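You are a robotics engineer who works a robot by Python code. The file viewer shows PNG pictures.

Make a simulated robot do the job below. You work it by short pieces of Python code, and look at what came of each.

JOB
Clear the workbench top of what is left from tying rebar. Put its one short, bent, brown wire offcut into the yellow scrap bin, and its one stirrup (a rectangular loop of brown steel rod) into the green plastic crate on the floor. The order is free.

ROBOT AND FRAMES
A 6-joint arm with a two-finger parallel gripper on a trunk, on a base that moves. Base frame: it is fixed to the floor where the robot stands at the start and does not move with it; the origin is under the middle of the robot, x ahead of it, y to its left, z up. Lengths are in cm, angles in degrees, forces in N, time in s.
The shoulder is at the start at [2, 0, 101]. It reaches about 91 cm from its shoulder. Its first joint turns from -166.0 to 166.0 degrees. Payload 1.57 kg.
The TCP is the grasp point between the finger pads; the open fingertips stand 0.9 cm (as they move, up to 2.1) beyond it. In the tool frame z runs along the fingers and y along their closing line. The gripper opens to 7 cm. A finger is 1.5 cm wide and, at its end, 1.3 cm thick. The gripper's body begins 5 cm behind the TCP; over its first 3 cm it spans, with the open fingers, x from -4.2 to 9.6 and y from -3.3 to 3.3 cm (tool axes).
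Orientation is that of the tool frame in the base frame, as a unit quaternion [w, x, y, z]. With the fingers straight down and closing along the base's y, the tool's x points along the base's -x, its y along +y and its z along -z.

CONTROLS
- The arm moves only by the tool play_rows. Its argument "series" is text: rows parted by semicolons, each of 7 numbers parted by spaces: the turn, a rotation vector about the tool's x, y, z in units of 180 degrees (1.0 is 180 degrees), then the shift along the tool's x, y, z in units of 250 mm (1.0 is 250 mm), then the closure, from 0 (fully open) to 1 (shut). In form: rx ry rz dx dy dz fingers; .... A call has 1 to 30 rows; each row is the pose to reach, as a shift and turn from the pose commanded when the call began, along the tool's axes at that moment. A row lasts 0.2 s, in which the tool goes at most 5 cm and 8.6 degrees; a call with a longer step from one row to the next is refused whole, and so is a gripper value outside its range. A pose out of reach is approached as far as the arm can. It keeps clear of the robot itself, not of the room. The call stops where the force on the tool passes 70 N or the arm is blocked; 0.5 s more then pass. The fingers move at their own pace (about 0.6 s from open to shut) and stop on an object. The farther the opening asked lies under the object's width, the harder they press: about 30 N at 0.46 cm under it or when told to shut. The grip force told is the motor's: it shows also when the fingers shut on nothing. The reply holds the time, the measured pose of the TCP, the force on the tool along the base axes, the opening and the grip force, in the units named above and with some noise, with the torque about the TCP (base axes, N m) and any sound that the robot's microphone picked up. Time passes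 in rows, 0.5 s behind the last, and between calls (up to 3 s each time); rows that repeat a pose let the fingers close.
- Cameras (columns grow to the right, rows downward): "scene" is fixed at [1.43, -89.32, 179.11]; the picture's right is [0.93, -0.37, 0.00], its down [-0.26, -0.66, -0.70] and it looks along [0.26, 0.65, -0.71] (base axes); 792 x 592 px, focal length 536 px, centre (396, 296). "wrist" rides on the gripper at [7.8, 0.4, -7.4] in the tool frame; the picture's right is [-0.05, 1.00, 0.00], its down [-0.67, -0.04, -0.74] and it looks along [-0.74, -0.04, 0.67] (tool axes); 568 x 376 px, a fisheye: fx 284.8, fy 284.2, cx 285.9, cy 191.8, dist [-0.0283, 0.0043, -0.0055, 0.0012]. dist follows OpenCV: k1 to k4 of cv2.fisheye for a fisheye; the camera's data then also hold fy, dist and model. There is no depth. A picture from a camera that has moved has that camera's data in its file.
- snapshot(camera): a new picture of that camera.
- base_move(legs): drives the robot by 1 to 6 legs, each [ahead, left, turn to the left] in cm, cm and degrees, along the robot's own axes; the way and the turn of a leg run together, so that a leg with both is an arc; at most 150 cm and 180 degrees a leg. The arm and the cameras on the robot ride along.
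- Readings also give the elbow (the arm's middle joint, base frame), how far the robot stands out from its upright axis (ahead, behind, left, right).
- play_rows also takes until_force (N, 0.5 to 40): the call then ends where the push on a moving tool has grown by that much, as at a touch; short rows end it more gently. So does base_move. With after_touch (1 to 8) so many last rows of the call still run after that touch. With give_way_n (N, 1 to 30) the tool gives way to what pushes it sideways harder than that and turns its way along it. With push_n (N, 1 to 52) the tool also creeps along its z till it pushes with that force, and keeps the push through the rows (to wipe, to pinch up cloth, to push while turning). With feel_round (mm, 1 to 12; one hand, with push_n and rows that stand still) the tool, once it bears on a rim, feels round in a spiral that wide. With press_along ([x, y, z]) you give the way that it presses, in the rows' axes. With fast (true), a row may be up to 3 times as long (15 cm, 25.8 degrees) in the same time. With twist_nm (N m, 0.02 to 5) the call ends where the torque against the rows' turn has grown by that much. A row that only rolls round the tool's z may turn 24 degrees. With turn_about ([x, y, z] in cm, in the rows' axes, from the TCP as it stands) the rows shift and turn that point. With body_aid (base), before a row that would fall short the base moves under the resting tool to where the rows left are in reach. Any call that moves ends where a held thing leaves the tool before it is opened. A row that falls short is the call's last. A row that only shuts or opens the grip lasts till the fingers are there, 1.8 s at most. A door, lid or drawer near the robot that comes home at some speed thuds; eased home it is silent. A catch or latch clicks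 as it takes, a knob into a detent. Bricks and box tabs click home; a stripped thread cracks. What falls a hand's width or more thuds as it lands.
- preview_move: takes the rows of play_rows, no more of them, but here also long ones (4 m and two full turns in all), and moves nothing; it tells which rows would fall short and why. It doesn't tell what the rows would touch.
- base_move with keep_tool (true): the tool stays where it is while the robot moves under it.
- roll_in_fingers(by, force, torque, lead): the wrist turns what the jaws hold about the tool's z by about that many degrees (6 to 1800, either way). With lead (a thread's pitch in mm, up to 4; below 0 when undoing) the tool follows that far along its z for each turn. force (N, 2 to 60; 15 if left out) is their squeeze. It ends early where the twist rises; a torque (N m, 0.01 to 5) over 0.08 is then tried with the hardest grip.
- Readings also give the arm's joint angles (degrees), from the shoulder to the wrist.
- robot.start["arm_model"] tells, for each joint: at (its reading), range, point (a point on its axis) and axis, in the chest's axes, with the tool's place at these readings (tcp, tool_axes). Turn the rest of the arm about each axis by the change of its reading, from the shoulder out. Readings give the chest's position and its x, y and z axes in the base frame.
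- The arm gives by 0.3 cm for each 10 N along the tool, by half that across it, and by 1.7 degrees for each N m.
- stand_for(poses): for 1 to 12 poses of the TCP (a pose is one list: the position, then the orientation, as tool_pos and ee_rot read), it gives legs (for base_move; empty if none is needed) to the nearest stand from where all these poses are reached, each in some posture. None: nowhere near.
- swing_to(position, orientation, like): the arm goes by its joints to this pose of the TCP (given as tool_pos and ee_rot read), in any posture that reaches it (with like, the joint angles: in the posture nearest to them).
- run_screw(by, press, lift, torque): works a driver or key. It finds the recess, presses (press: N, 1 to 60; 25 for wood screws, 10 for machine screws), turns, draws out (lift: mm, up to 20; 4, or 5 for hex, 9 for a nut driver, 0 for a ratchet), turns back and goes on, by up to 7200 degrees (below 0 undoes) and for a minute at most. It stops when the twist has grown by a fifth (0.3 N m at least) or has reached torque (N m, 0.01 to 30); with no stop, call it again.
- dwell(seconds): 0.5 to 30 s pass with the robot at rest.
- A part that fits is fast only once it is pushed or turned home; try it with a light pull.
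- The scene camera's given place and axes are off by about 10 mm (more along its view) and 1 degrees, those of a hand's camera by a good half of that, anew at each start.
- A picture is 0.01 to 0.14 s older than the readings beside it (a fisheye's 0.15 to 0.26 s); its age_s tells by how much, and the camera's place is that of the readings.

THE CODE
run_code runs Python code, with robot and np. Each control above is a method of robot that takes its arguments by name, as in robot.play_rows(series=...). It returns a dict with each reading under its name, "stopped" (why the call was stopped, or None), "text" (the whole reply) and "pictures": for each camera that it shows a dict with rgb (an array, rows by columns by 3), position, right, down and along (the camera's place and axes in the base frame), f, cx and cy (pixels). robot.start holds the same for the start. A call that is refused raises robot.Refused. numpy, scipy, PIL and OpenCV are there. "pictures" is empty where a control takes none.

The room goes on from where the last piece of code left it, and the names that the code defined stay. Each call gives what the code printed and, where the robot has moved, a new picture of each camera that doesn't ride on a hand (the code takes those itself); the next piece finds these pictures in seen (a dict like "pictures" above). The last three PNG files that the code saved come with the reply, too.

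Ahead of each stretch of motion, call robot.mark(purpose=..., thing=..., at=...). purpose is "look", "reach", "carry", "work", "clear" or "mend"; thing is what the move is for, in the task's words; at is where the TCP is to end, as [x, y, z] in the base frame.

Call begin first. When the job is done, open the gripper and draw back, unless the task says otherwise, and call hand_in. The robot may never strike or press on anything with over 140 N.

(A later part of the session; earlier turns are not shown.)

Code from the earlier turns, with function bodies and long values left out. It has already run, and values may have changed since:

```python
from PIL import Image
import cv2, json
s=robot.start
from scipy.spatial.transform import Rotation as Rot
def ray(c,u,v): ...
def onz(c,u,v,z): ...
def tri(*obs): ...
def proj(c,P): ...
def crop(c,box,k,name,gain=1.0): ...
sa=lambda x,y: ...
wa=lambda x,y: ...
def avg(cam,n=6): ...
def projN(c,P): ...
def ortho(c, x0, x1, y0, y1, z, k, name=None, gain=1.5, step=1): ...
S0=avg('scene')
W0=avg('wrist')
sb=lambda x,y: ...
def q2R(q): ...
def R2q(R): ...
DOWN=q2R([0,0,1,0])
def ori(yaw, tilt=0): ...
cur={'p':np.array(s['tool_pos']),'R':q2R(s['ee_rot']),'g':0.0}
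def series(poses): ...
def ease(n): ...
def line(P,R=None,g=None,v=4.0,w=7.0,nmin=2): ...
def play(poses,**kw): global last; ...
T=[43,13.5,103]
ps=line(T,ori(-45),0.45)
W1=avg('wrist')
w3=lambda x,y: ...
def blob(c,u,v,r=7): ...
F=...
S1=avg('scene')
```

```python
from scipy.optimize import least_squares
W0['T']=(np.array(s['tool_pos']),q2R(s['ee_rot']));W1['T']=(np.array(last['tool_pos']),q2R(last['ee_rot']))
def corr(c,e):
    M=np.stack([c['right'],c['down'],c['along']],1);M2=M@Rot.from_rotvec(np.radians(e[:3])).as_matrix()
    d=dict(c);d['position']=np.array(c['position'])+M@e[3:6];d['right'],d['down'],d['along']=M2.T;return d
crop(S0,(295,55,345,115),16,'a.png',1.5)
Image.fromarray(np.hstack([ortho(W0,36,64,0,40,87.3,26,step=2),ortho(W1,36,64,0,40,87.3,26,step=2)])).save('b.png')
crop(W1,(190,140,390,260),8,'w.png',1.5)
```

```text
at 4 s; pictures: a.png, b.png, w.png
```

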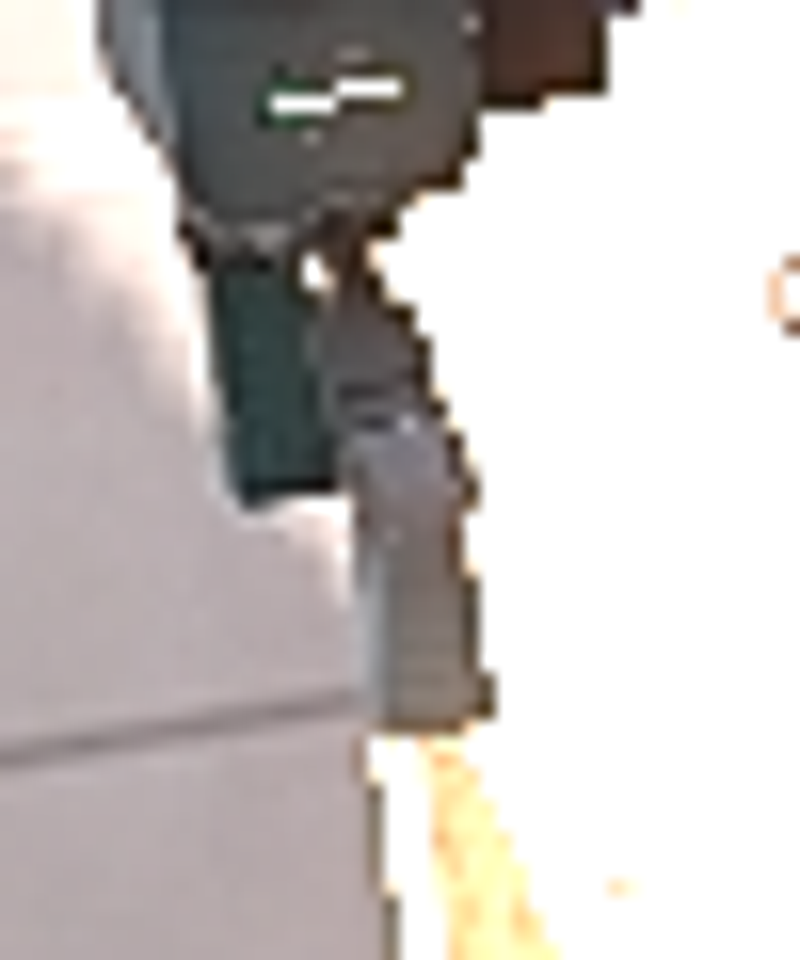

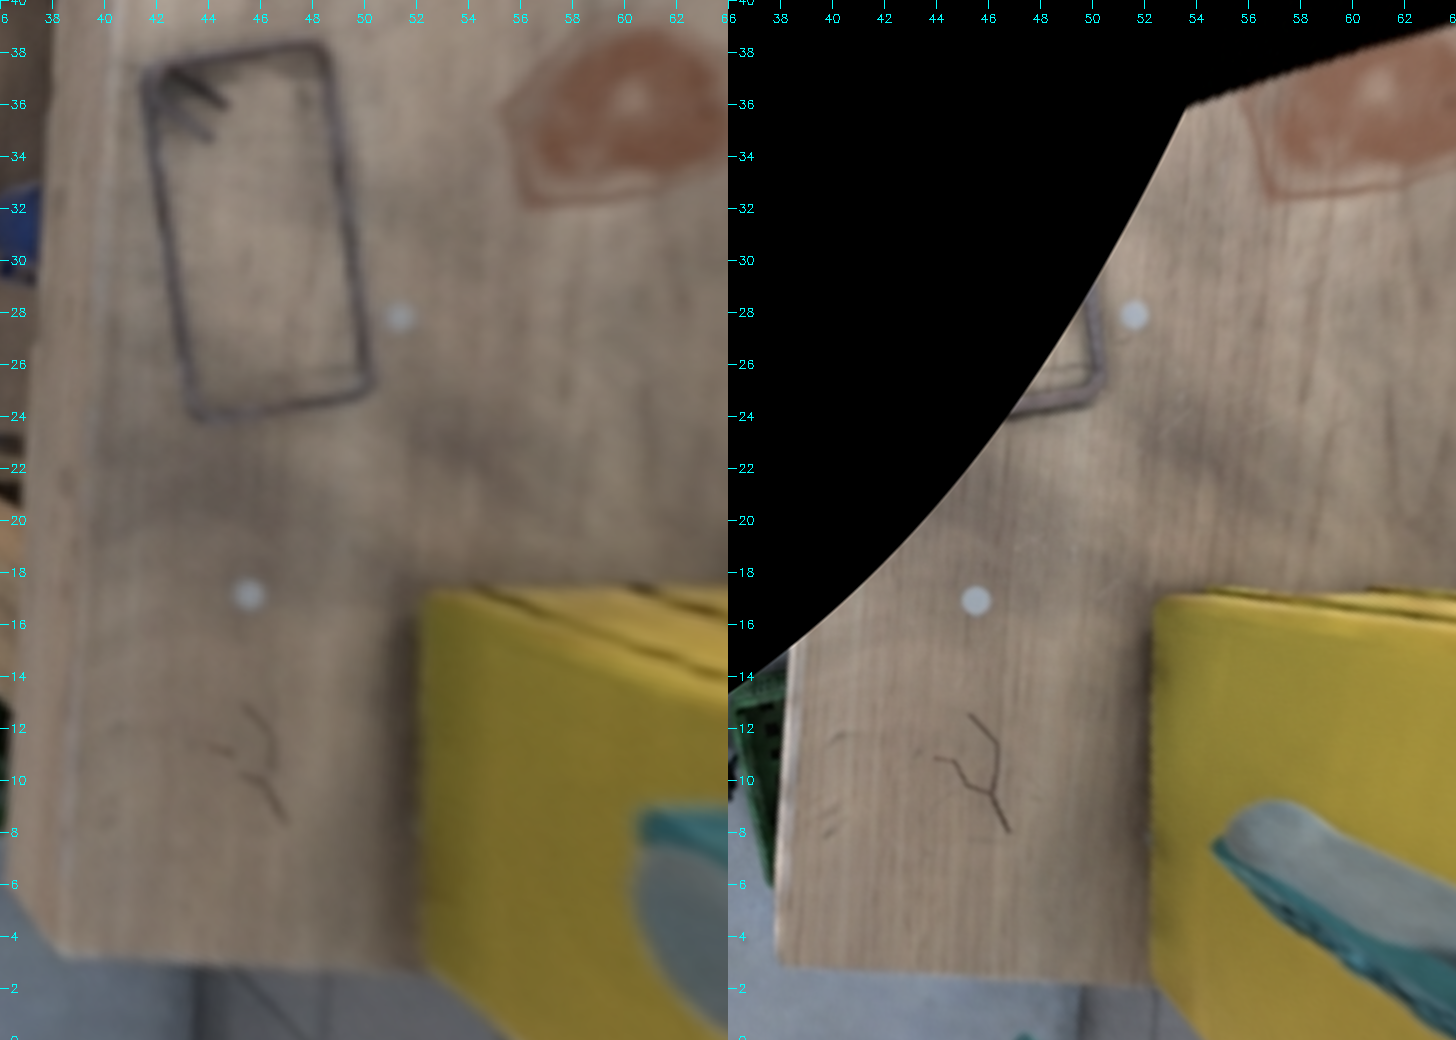

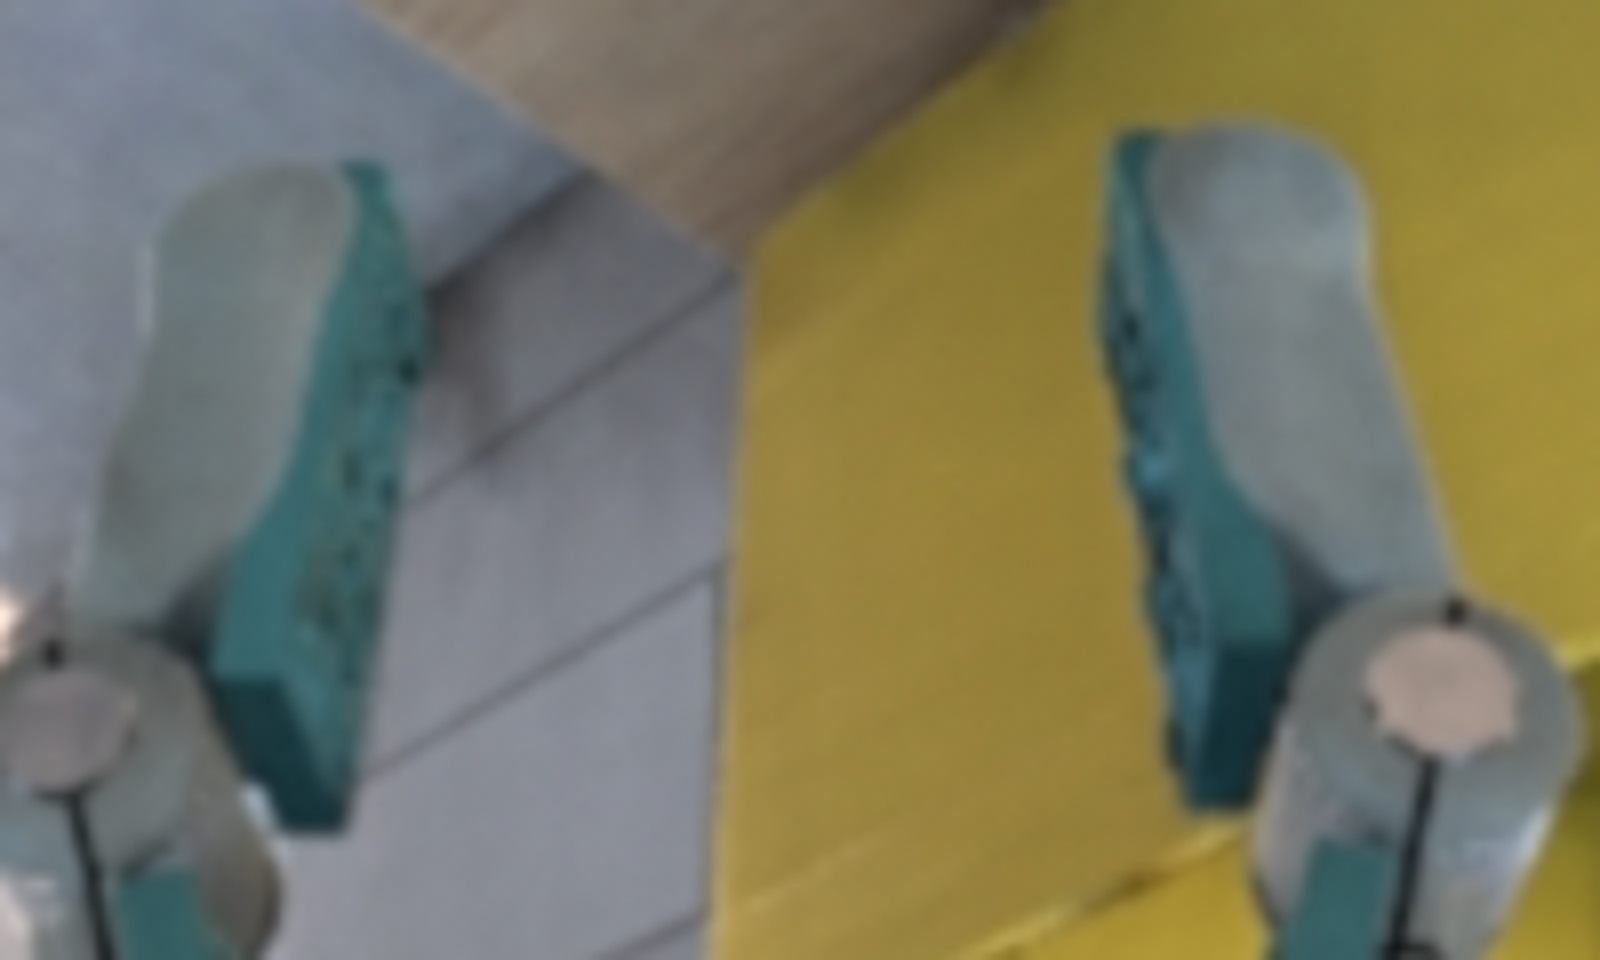

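```python
def oo(c,x,y): return tuple(proj(c,[36+x/26,40-y/26,87.3]))
PL={'spot':[(W0,F['spot'][0],.3),(W1,F['spot'][1],.4),(S0,F['spot'][2],.3)],
'spot2':[(W0,F['spot2'][0],.4),(W1,F['spot2'][1],.4),(S0,F['spot2'][2],.3)],
'stc':[(W0,oo(W0,527,207),.8),(W1,oo(W1,544,198),.8)],
'stl':[(W0,oo(W0,632,97),.8),(W1,oo(W1,650,88),.8),(S0,sa(582,372),.7)],
'cor':[(W0,oo(W0,60,957),1.5),(W1,oo(W1,50,963),1.5),(S0,sa(443,822),1)],
'bf':[(W0,oo(W0,421,592),1.2),(W1,oo(W1,427,597),1.2),(S0,sa(584,590),1.5)],
'bn':[(W0,oo(W0,421,968),1.5),(W1,oo(W1,424,982),1.5),(S0,sa(700,743),1.5)]}
TP=[(W1,(190+385/8-.5,140+162/8-.5),(.75,-1.89,1.8),2.5),(W1,(190+1115/8-.5,140+131/8-.5),(.75,1.89,1.8),2.5),
(W0,wa(398,359),(.75,-3.48,.9),2.5),(W0,wa(742,346),(.75,3.48,.9),2.5)]
SP=[(W0,(295+300/16-.5,55+495/16-.5),(0,3.48,.9)),(W0,(295+430/16-.5,55+730/16-.5),(0,-4.6,.7)),(W1,(360+56.5-.5,110+77.2-.5),(0,1.89,1.8)),(W1,(360+48.7-.5,110+88.2-.5),(0,-3,1.6))]
def fit(hprior=None):
    keys=list(PL)
    def res(x):
        ew,es,h=x[:6],x[6:12],x[12];r=[*(ew/[.55,.55,.55,.4,.4,.6]),*(es/[1,1,1,1,1,2])]
        if hprior: r.append((h-hprior[0])/hprior[1])
        for i,k in enumerate(keys):
            P=[x[13+2*i],x[14+2*i],h]
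            for c,uv,sg in PL[k]: r+=list((proj(corr(c,ew if 'model' in c else es),P)-uv)/np.hypot(sg,.4))
        for c,uv,t,sg in TP: r+=list((proj(corr(c,ew),c['T'][0]+c['T'][1].apply(t))-uv)/sg)
        for c,uv,t in SP: r+=list((proj(corr(S0,es),c['T'][0]+c['T'][1].apply(t))-uv)/1.0)
        return np.array(r)
    x0=np.r_[np.zeros(12),87.3,np.concatenate([onz(PL[k][0][0],*PL[k][0][1],87.3)[:2] for k in keys])]
    o=least_squares(res,x0);sd=np.sqrt(np.diag(np.linalg.inv(o.jac.T@o.jac)))
    print('ew',o.x[:6],sd[:6],'\nes',o.x[6:12],sd[6:12],'\nh',o.x[12],sd[12],'cost',o.cost);print(o.fun)
    print({k:o.x[13+2*i:15+2*i] for i,k in enumerate(keys)})
    return o.x[:6],o.x[6:12],o.x[12]
ew,es,H=fit()
c=corr(W1,ew);wc=lambda x,y:(255+x/14-.5,55+y/14-.5)
WP1={'end':wc(342,800),'jun':wc(410,605),'a1':wc(335,488),'a2':wc(374,355),'a3':wc(290,270),'b2':wc(638,435),'b3':wc(635,220)}
for k,v in WP1.items(): print(k,onz(c,*v,H+.1))
for k in['bin top near','bin top far','bin back']:
    a,b,d=F[k];print(k,*tri((corr(W0,ew),*a),(c,*b),(corr(S0,es),*d)))
```

```text
ew [-0.67  0.04 -0.27  0.11 -0.84 -0.25] [0.2  0.23 0.3  0.07 0.07 0.15] 
es [-0.67 -1.3   0.55 -0.3  -0.62  3.46] [0.31 0.33 0.29 0.79 0.72 0.78] 
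h 87.84851353624015 0.19638798387752057 cost 12.562891956865393
[-1.22  0.08 -0.49  0.28 -2.09 -0.42 -0.67 -1.3   0.55 -0.3  -0.62  1.73
 -0.07 -0.32  0.2  -0.04  0.25  0.61 -0.16  0.3   0.07 -0.12 -0.09  0.17
  0.36  0.75 -0.42 -0.2  -0.21  0.34  0.09 -0.05 -0.3   0.01  0.14 -0.44
 -0.29  0.75 -0.33 -1.39  0.11  0.04 -0.14 -0.03  0.2  -0.41  0.09 -0.11
  0.16 -0.23  0.28  0.83 -0.72  0.28 -1.02  0.51  0.94 -0.92  0.99 -0.53
 -0.22  0.44  0.9  -0.15 -0.32 -0.08 -0.49 -0.78]
{'spot': array([44.95, 17.42]), 'spot2': array([50.71, 27.98]), 'stc': array([55.68, 32.22]), 'stl': array([59.59, 36.31]), 'cor': array([37.71,  3.79]), 'bf': array([51.56, 17.56]), 'bn': array([51.59,  3.28])}
end [46.19  8.89 87.95]
jun [45.52 10.3  87.95]
a1 [44.61 10.63 87.95]
a2 [44.16 11.49 87.95]
a3 [43.4  11.6  87.95]
b2 [45.73 12.16 87.95]
b3 [44.69 13.23 87.95]
bin top near [ 51.31   3.48 100.35] [0.13, 0.13, 0.03]
bin top far [ 51.56  18.04 100.12] [0.29, 0.3, 0.07]
bin back [ 74.55  17.65 100.03] [0.41, 0.19, 0.28]
at 4 s; pictures: none, as the robot has not moved
```

```python
T=[45.9,9.5,93.3]
robot.mark(purpose='reach',thing='wire offcut',at=T)
play(line(T,ori(-63),0.70,v=3))
W2=avg('wrist');W2['T']=(np.array(last['tool_pos']),q2R(last['ee_rot']))
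crop(W2,(0,0,568,376),3,'w.png',1.3)
crop(W2,(220,60,350,190),9,'a.png',1.5)
c=corr(W2,ew)
for k,v in WP1.items(): print(k,(proj(c,onz(corr(W1,ew),*v,H+.1))-[220,60]+.5)*9)
```

```text
clock: 5.6
tool_pos: [45.84, 9.31, 93.42]
ee_rot: [-0.002, 0.523, 0.853, -0.001]
wrist_force: [0.4, -0.1, -0.1]
moment: [-0.02, -0.01, -0.05]
gripper_width: 2.19
gripper_force: 0.1
joint angles: [-11.9, 19.4, 0.0, 112.7, 0.1, 48.1, 74.9]
elbow: [17.31, 2.95, 133.89]
joints allow a turn about the tool's z of: [90.0, -240.0]
robot x, y, heading: [-0.01, 0.02, -0.3]
stands out: [51.2, 32.5, 28.5, 28.5]
chest position: [0.19, -0.0, 100.81]
chest axes: [[1.0, 0.0, -0.0011], [0.0, 1.0, -0.001], [0.0011, 0.001, 1.0]]
end [623.83 635.53]
jun [619.86 415.18]
a1 [491.67 311.91]
a2 [477.38 155.24]
a3 [349.34  88.81]
b2 [801.92 162.9 ]
b3 [710.02 -80.49]
at 6 s; pictures: scene, w.png, a.png
```

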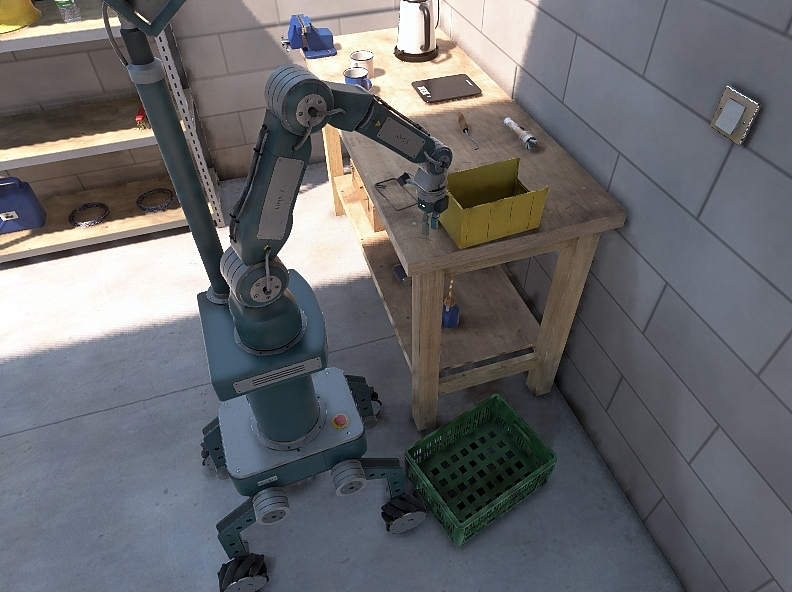

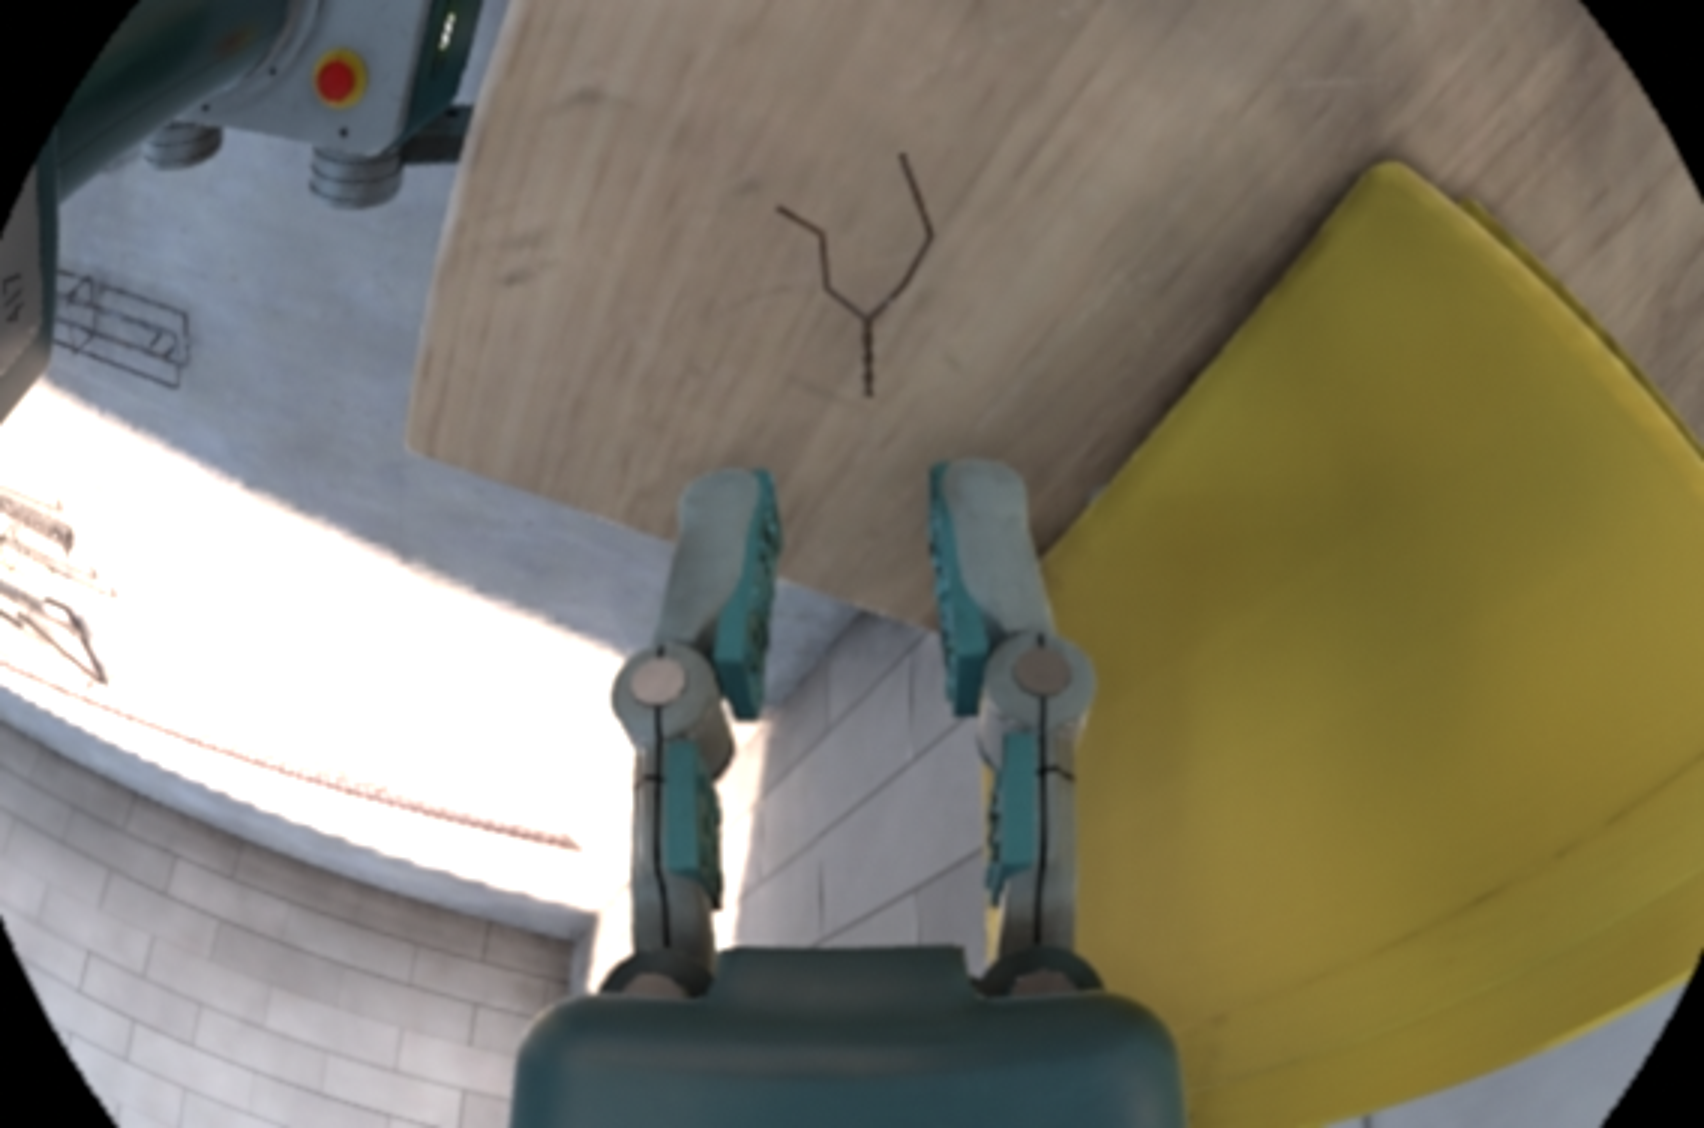

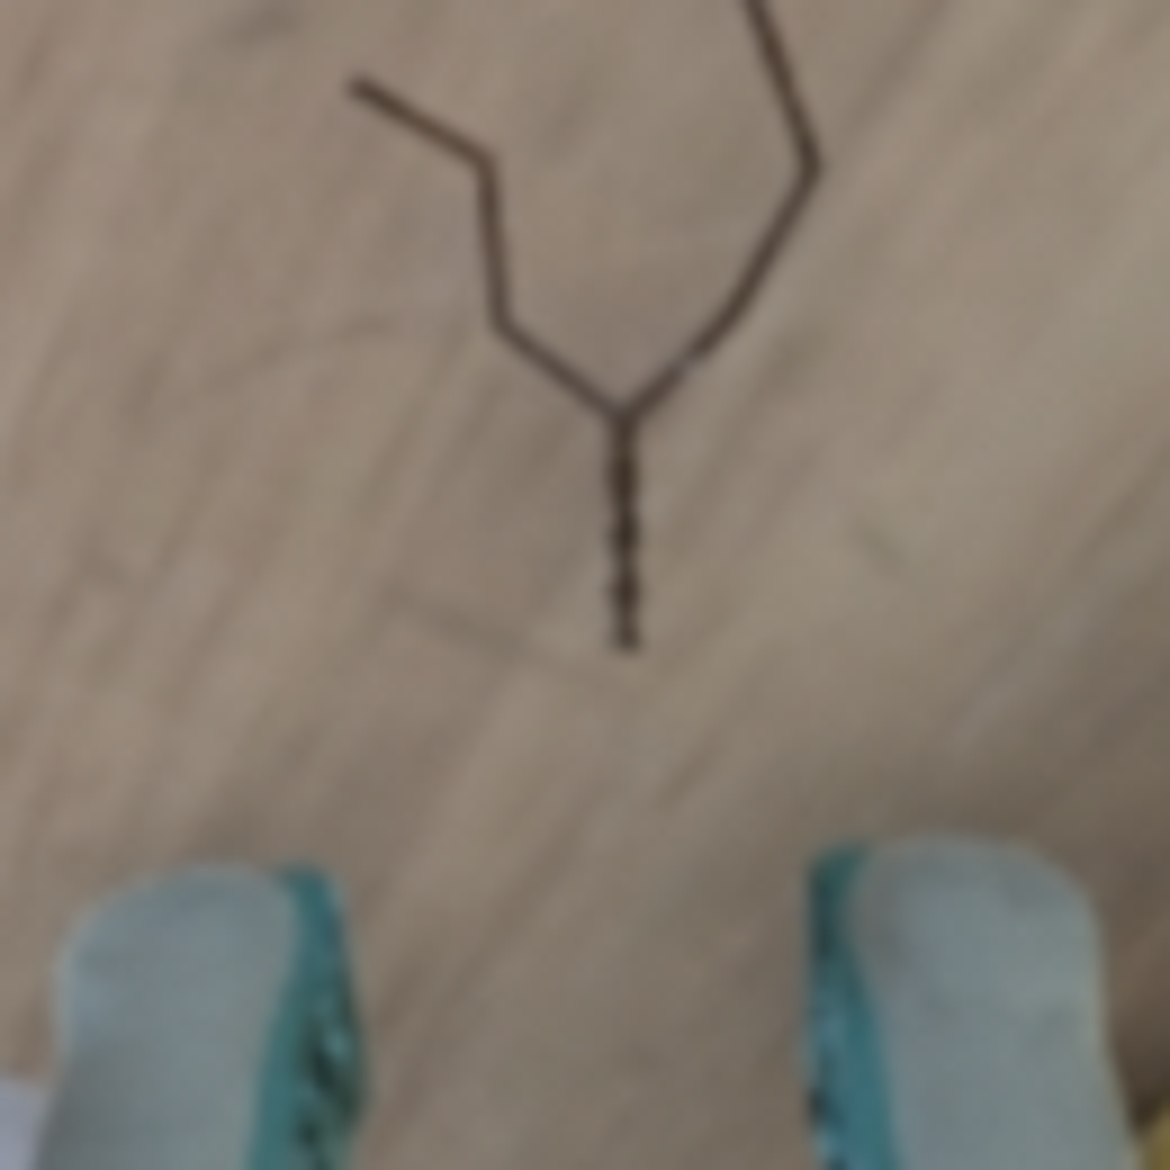

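```python
def intool(c,uv,x=.85):
    o,d=ray(corr(c,ew),*uv);P,R=c['T'];o=R.inv().apply(o-P);d=R.inv().apply(d);return o+d*(x-o[0])/d[0]
kn=[]
for c,a,b in[(W0,wa(303,511),wa(839,497)),(W1,w3(594,688),w3(1110,678)),(W2,w3(657,681),w3(1041,672))]:
    A,B=intool(c,a),intool(c,b);print(A,B);kn.append([(B[1]-A[1])/2,(A[2]+B[2])/2])
kn=np.array(kn);sol=np.linalg.solve(np.c_[2*kn,np.ones(3)],(kn**2).sum(1));print('pivot',sol[:2],'L',np.sqrt(sol[2]+sol[0]**2+sol[1]**2))
w9=lambda x,y:(220+x/9-.5,60+y/9-.5)
WP2={'end':w9(626,645),'jun':w9(622,420),'a1':w9(500,322),'a2':w9(485,160),'a3':w9(354,86),'b2':w9(815,168)}
for k,v in WP2.items():
    P=onz(corr(W2,ew),*v,H+.1);print(k,P,W2['T'][1].inv().apply(P-W2['T'][0]),*tri((corr(W2,ew),*v),(corr(W1,ew),*WP1[k])))
```

```text
[ 0.85 -4.6  -2.84] [ 0.85  4.38 -2.77]
[ 0.85 -2.82 -1.71] [ 0.85  3.02 -1.75]
[ 0.85 -2.19 -1.63] [ 0.85  2.11 -1.62]
pivot [ 2.14 -4.54] L 2.9197365979658425
end [46.23  8.83 87.95] [-0.62  0.15  5.47] [46.17  8.92 88.05] [0.03, 0.03]
jun [45.55 10.27 87.95] [0.98 0.2  5.47] [45.54 10.28 87.93] [0.02, 0.02]
a1 [44.67 10.59 87.95] [ 1.65 -0.44  5.48] [44.69 10.52 87.78] [0.03, 0.03]
a2 [44.21 11.48 87.95] [ 2.66 -0.45  5.48] [44.23 11.4  87.74] [0.01, 0.01]
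a3 [43.41 11.63 87.95] [ 3.15 -1.09  5.48] [43.43 11.56 87.83] [0.01, 0.01]
b2 [45.8  12.17 87.95] [2.55 1.28 5.47] [45.95 11.95 87.39] [0.01, 0.01]
at 6 s; pictures: none, as the robot has not moved
```

```python
R=cur['R'];xy=(cur['p']+R.apply([0,0.2,0]))[:2];p0=cur['p'].copy()
zs=[92.9,92.4,91.9,91.4,91.0,90.7,90.45,90.3,90.15]+list(np.arange(90.05,89.2,-0.08))
ps=[]
for i,z in enumerate(zs):
    e=min(1,(i+1)/4);ps.append((np.r_[p0[:2]+(xy-p0[:2])*e,z],R,0.86))
robot.mark(purpose='reach',thing='wire offcut',at=[*map(float,xy),89.9])
play(ps,until_force=3)
W3=avg('wrist',3);W3['T']=(np.array(last['tool_pos']),q2R(last['ee_rot']))
crop(W3,(220,80,350,210),9,'a.png',1.5)
```

```text
clock: 8.8
tool_pos: [46.15, 9.55, 90.21]
ee_rot: [-0.003, 0.522, 0.853, 0.002]
wrist_force: [1.1, 0.3, 0.8]
moment: [-0.03, 0.0, 0.02]
gripper_width: 1.02
gripper_force: 0.0
joint angles: [-11.9, 23.0, 0.0, 113.8, 0.6, 43.2, 74.5]
elbow: [19.32, 3.6, 132.75]
joints allow a turn about the tool's z of: [90.0, -240.0]
robot x, y, heading: [-0.01, 0.02, -0.3]
stands out: [51.4, 32.5, 28.5, 28.5]
chest position: [0.19, 0.01, 100.81]
chest axes: [[1.0, 0.0, -0.0012], [0.0, 1.0, -0.0011], [0.0012, 0.0011, 1.0]]
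stopped in row 14: the force on the tool changed by as much as was asked; the commanded pose now lies on the row's line, as far along as the tool got
at 9 s; pictures: scene, a.png
```

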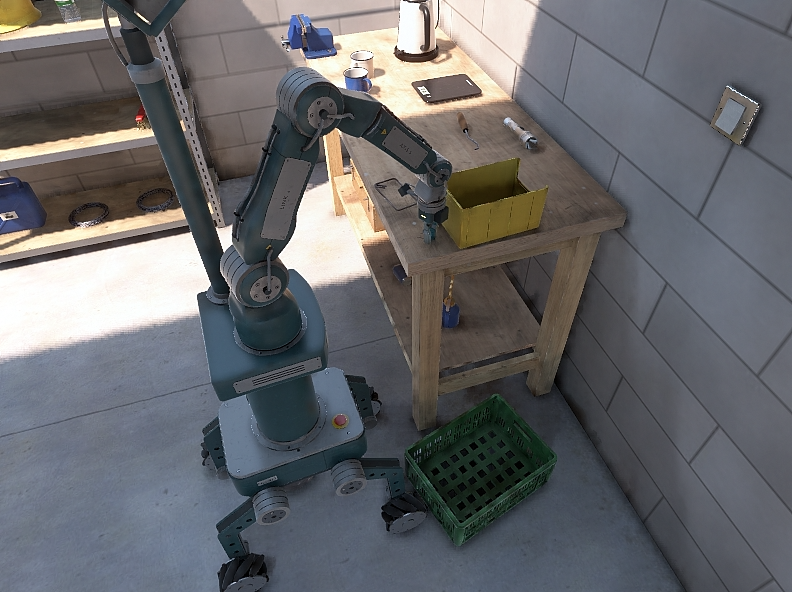

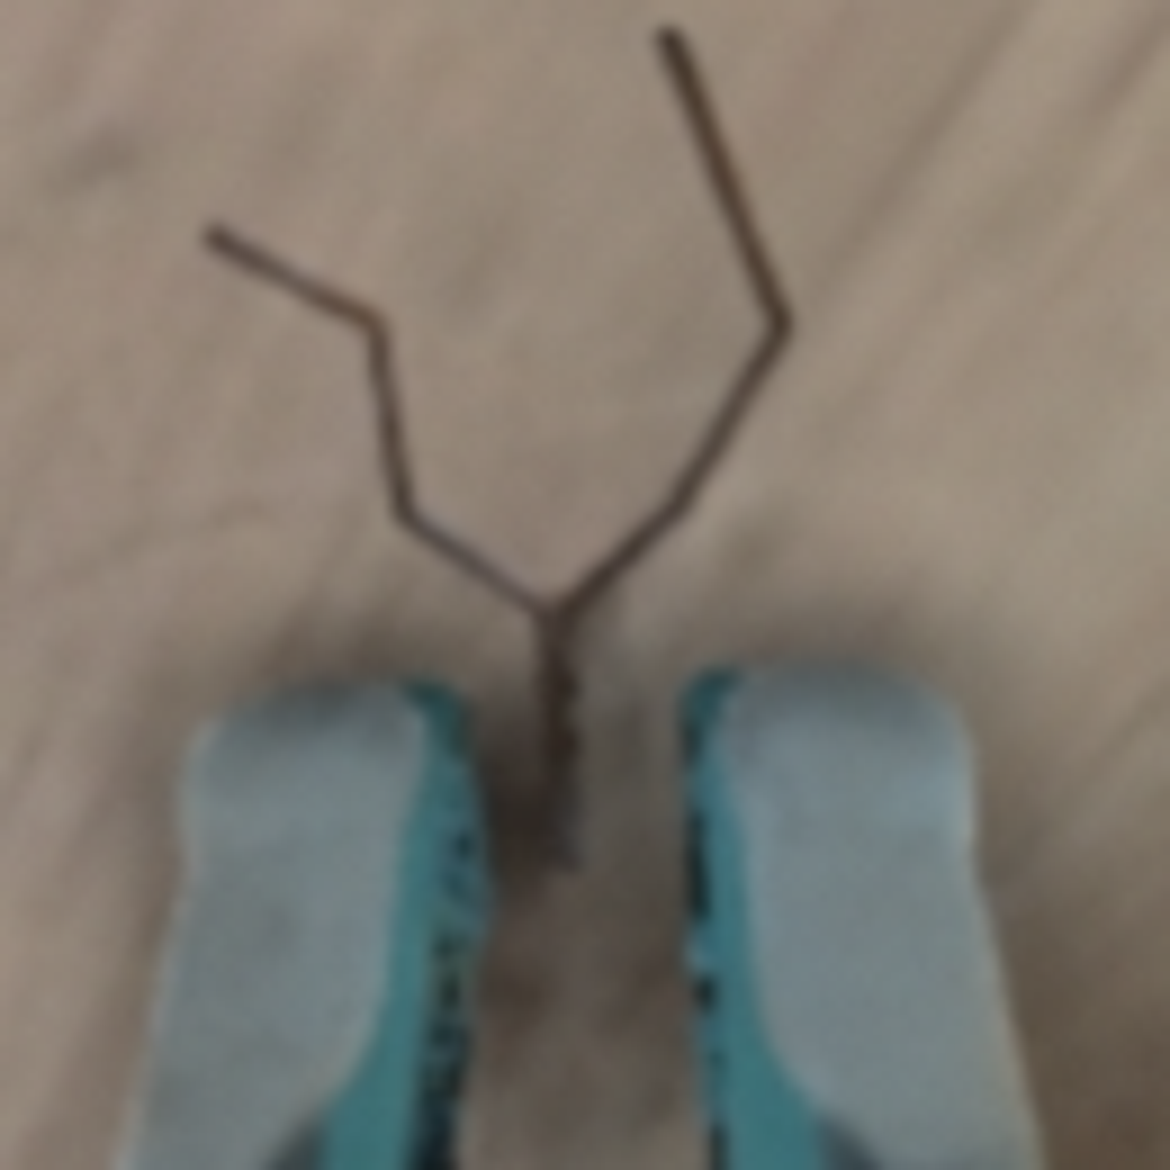

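```python
cur['R']=R;p0=cur['p'].copy()
robot.mark(purpose='reach',thing='wire offcut',at=[float(p0[0]),float(p0[1]),89.95])
play([(p0+R.apply([0,-.04,.18]),R,0.86),(p0+R.apply([0,-.05,.28]),R,1.0),(p0+R.apply([0,-.05,.28]),R,1.0)])
W3=avg('wrist',3)
crop(W3,(220,80,350,210),9,'a.png',1.5)
```

```text
clock: 9.5
tool_pos: [46.12, 9.54, 90.23]
ee_rot: [-0.001, 0.523, 0.853, 0.001]
wrist_force: [-0.5, 0.7, 6.9]
moment: [0.07, 0.04, 0.0]
gripper_width: 0.0
gripper_force: 23.8
joint angles: [-12.0, 23.0, 0.0, 113.9, 0.4, 43.1, 74.7]
elbow: [19.38, 3.64, 132.94]
joints allow a turn about the tool's z of: [90.0, -240.0]
robot x, y, heading: [-0.01, 0.02, -0.3]
stands out: [51.4, 32.5, 28.5, 28.5]
chest position: [0.17, -0.0, 100.81]
chest axes: [[1.0, 0.0, -0.0009], [0.0, 1.0, -0.001], [0.0009, 0.001, 1.0]]
at 10 s; pictures: scene, a.png
```

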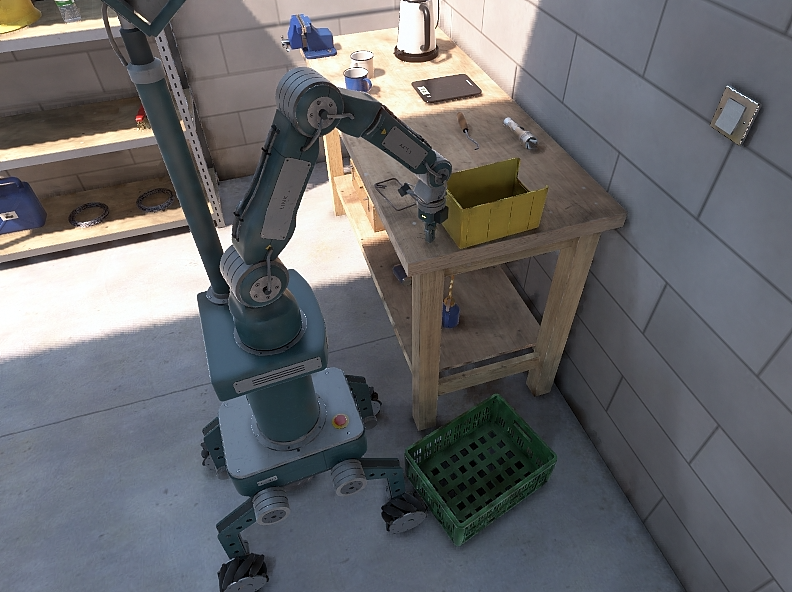

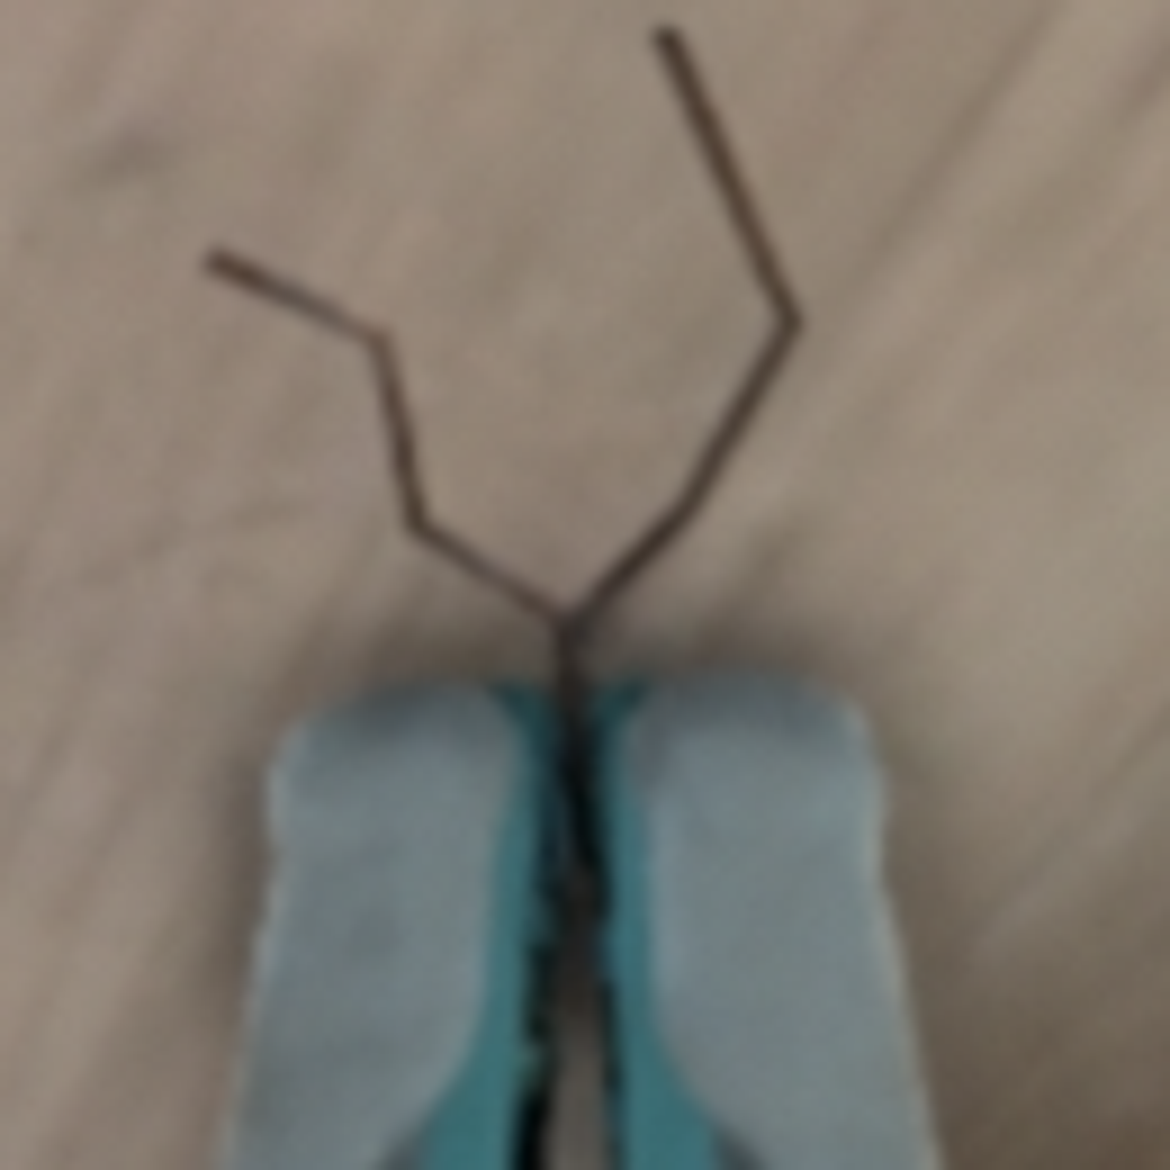

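```python
from scipy.interpolate import PchipInterpolator
def path(wps,v=3.6,w=7.0,ramp=3):
    # wps: (pos, Rot, grip) after the present pose; smooth curve, eased at both ends
    Ps=[cur['p']]+[np.array(q[0],float) for q in wps];Rs=[cur['R']]+[q[1] for q in wps];G=[cur['g']]+[q[2] for q in wps]
    d=np.r_[0,np.cumsum([max(np.linalg.norm(Ps[i+1]-Ps[i])/v,np.degrees((Rs[i].inv()*Rs[i+1]).magnitude())/w) for i in range(len(wps))])]
    f=PchipInterpolator(d,np.array([np.r_[P,(Rs[0].inv()*R).as_rotvec(),g] for P,R,g in zip(Ps,Rs,G)]))
    u=np.linspace(0,d[-1],600);X=f(u);RR=Rot.from_rotvec(X[:,3:6])
    L=np.r_[0,np.cumsum(np.maximum(np.linalg.norm(np.diff(X[:,:3],axis=0),axis=1)/v,np.degrees((RR[:-1].inv()*RR[1:]).magnitude())/w))]
    n=2
    while True:
        sp=np.minimum(1,np.minimum(np.arange(1,n+1),np.arange(n,0,-1))/(ramp+.5))
        if sp.sum()>=L[-1]: break
        n+=1
    X=f(np.interp(np.cumsum(sp)/sp.sum()*L[-1],L,u))
    return [(x[:3],Rs[0]*Rot.from_rotvec(x[3:6]),float(np.clip(x[6],0,1))) for x in X]
T=[64.5,10.6,102]
ps=path([([46.0,9.5,94],ori(-62),1),([46.3,9.6,102],ori(-45),1),([51.5,10,106.5],ori(-25),1),([60,10.5,106],ori(-4),1),(T,ori(0),1)],v=3.2)
print(len(ps),robot.preview_move(series=series(ps))['text'])
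robot.mark(purpose='carry',thing='wire offcut',at=[64.5,10.6,92.3])
play(ps)
W4=avg('wrist',3);W4['T']=(np.array(last['tool_pos']),q2R(last['ee_rot']))
crop(W4,(0,0,568,376),3,'w.png',1.4)
for q in [(64.5,10.6,88.3),(74.3,3.6,88.3),(74.3,17.5,88.3),(74.5,17.65,100),(74.5,3.2,100)]: print(q,(proj(corr(W4,ew),q)+.5)*3)
```

```text
15 every row is in reach
clock: 10.4
tool_pos: [45.92, 9.42, 93.87]
ee_rot: [-0.002, 0.512, 0.859, 0.0]
wrist_force: [0.3, -0.1, 0.4]
moment: [0.0, 0.01, 0.01]
gripper_width: 0.0
gripper_force: 24.2
joint angles: [-11.9, 19.2, 0.0, 112.3, 0.3, 48.6, 73.4]
elbow: [16.94, 3.27, 134.16]
joints allow a turn about the tool's z of: [100.0, -240.0]
robot x, y, heading: [-0.01, 0.02, -0.3]
stands out: [51.3, 32.5, 28.5, 28.5]
chest position: [0.19, -0.0, 100.81]
chest axes: [[1.0, 0.0, -0.0011], [0.0, 1.0, -0.001], [0.0011, 0.001, 1.0]]
stopped in row 3: the held thing left the tool; the commanded pose is now the measured one
(64.5, 10.6, 88.3) [1458.92  606.04]
(74.3, 3.6, 88.3) [1432.1   770.87]
(74.3, 17.5, 88.3) [1693.9   564.44]
(74.5, 17.65, 100) [1826.31  851.74]
(74.5, 3.2, 100) [1495.84 1043.93]
at 10 s; pictures: scene, w.png
```

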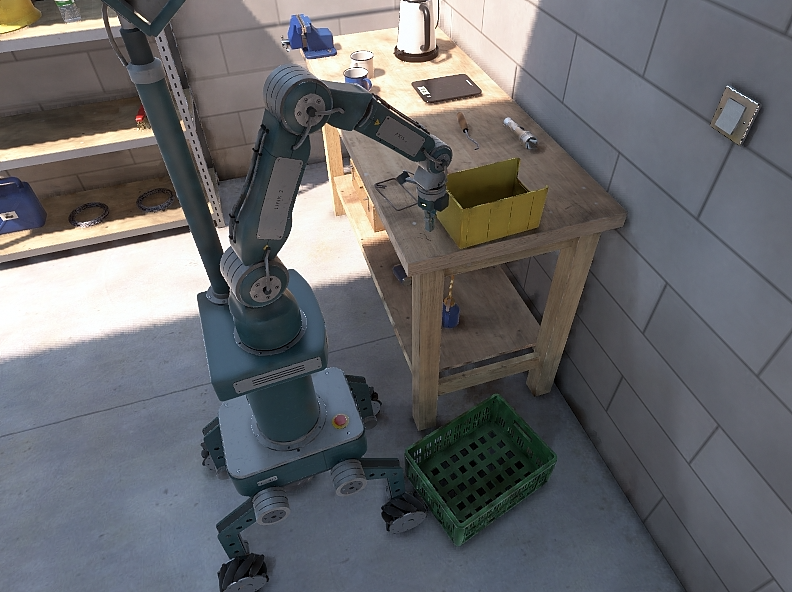

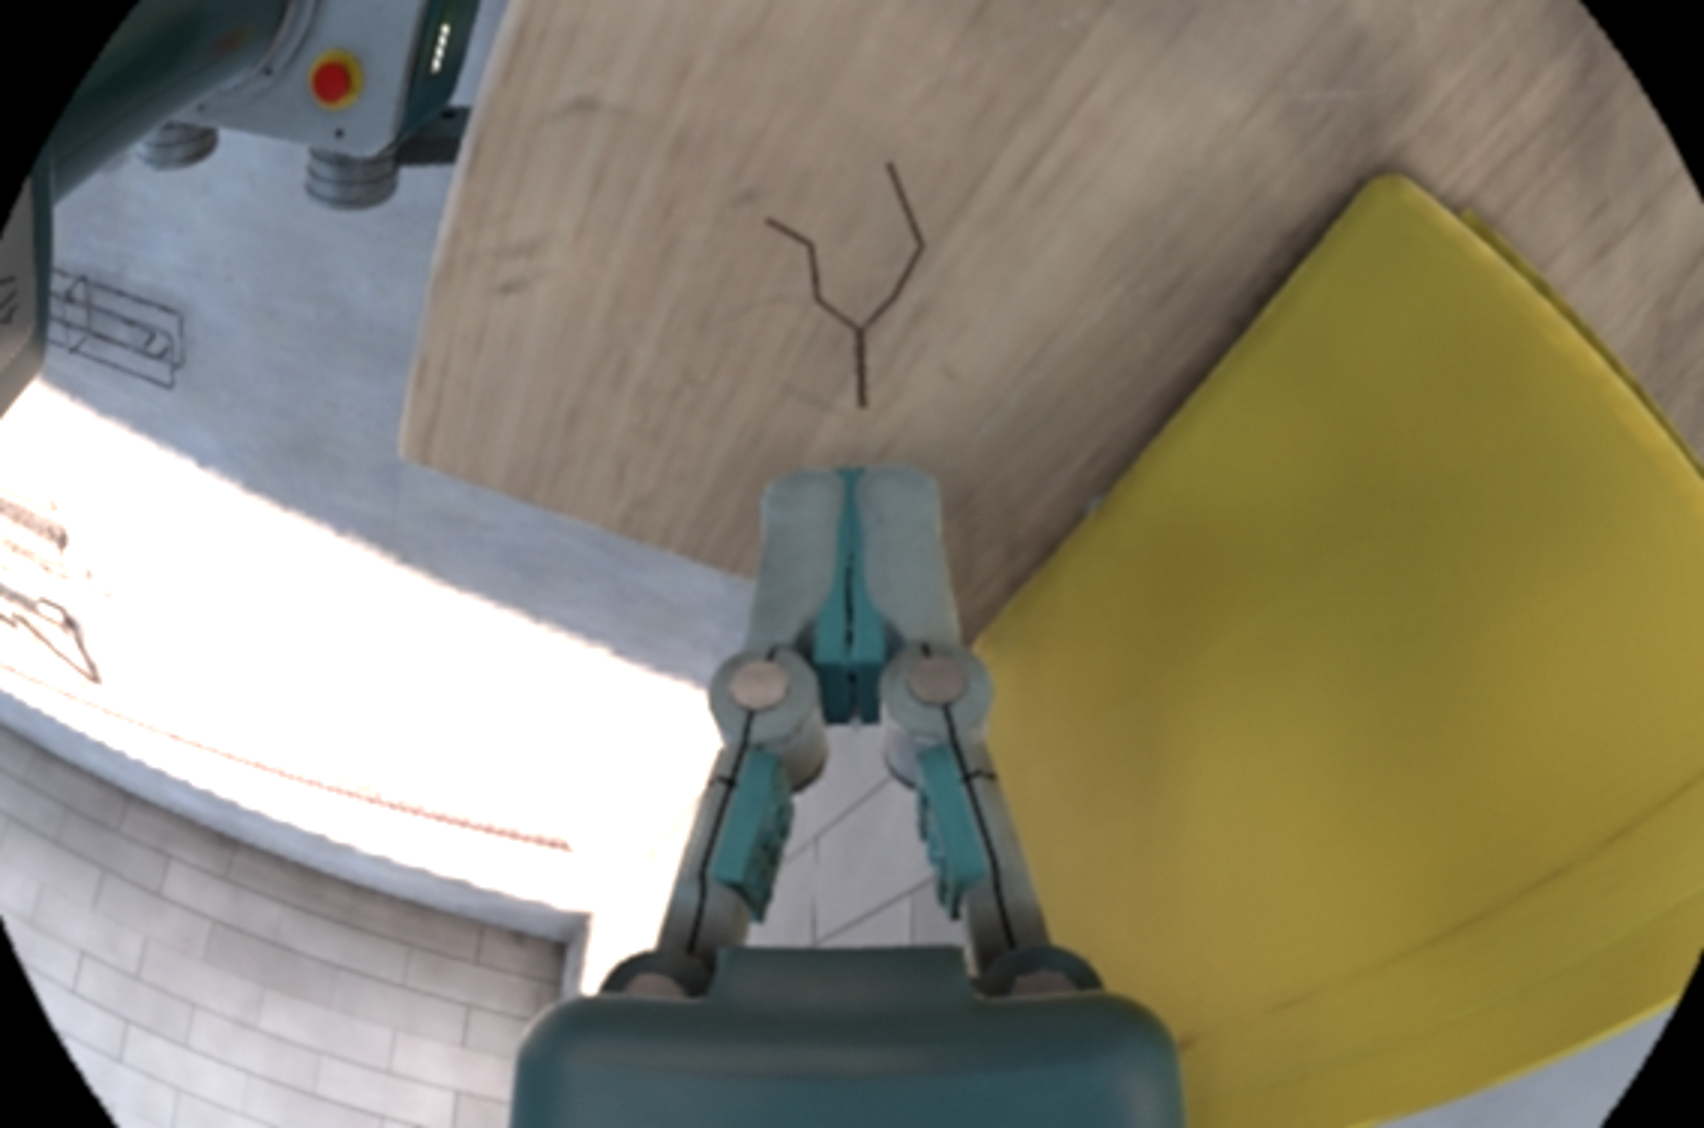

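```python
r=robot.snapshot(camera='wrist');print(r['text'])
W4=avg('wrist',8);W4['T']=(np.array(r.get('tool_pos',last['tool_pos'])),q2R(r.get('ee_rot',last['ee_rot'])))
crop(W4,(230,30,340,180),8,'a.png',1.5)
crop(W4,(230,145,340,255),10,'b.png',1.5)
S4=avg('scene',8);crop(S4,(405,210,455,255),22,'w.png',1.5)
def camat(P,R):
    P2,R2=W2['T'];M=R*R2.inv();c=dict(W2);c['position']=P+M.apply(W2['position']-P2)
    for k in('right','down','along'): c[k]=M.apply(W2[k])
    c['T']=(P,R);return c
W3c=camat(np.array([46.15,9.55,90.21]),q2R([-0.003,0.522,0.853,0.002]))
w9b=lambda x,y:(220+x/9-.5,80+y/9-.5)
WP3={'end':w9b(562,868),'jun':w9b(552,615),'a1':w9b(403,513),'a2':w9b(376,325),'a3':w9b(208,235),'b2':w9b(785,325),'b3':w9b(668,30)}
WP2['b3']=w3(902,154)
for k in WP3: print(k,*tri((corr(W3c,ew),*WP3[k]),(corr(W2,ew),*WP2[k])),*tri((corr(W3c,ew),*WP3[k]),(corr(W1,ew),*WP1[k])))
```

```text
taken
end [46.19  9.01 88.21] [0.04, 0.04] [46.2   8.95 88.1 ] [0.07, 0.07]
jun [45.6  10.24 87.88] [0.04, 0.04] [45.61 10.23 87.83] [0.04, 0.04]
a1 [44.7  10.63 88.02] [0.04, 0.04] [44.71 10.55 87.84] [0.07, 0.07]
a2 [44.24 11.49 87.95] [0.03, 0.03] [44.27 11.38 87.73] [0.05, 0.05]
a3 [43.44 11.57 87.83] [0.02, 0.02] [43.47 11.5  87.71] [0.01, 0.01]
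b2 [45.87 12.13 87.84] [0.04, 0.04] [45.95 12.   87.53] [0.06, 0.06]
b3 [44.82 13.2  87.76] [0.03, 0.03] [44.94 13.01 87.26] [0.03, 0.03]
at 10 s; pictures: a.png, b.png, w.png
```

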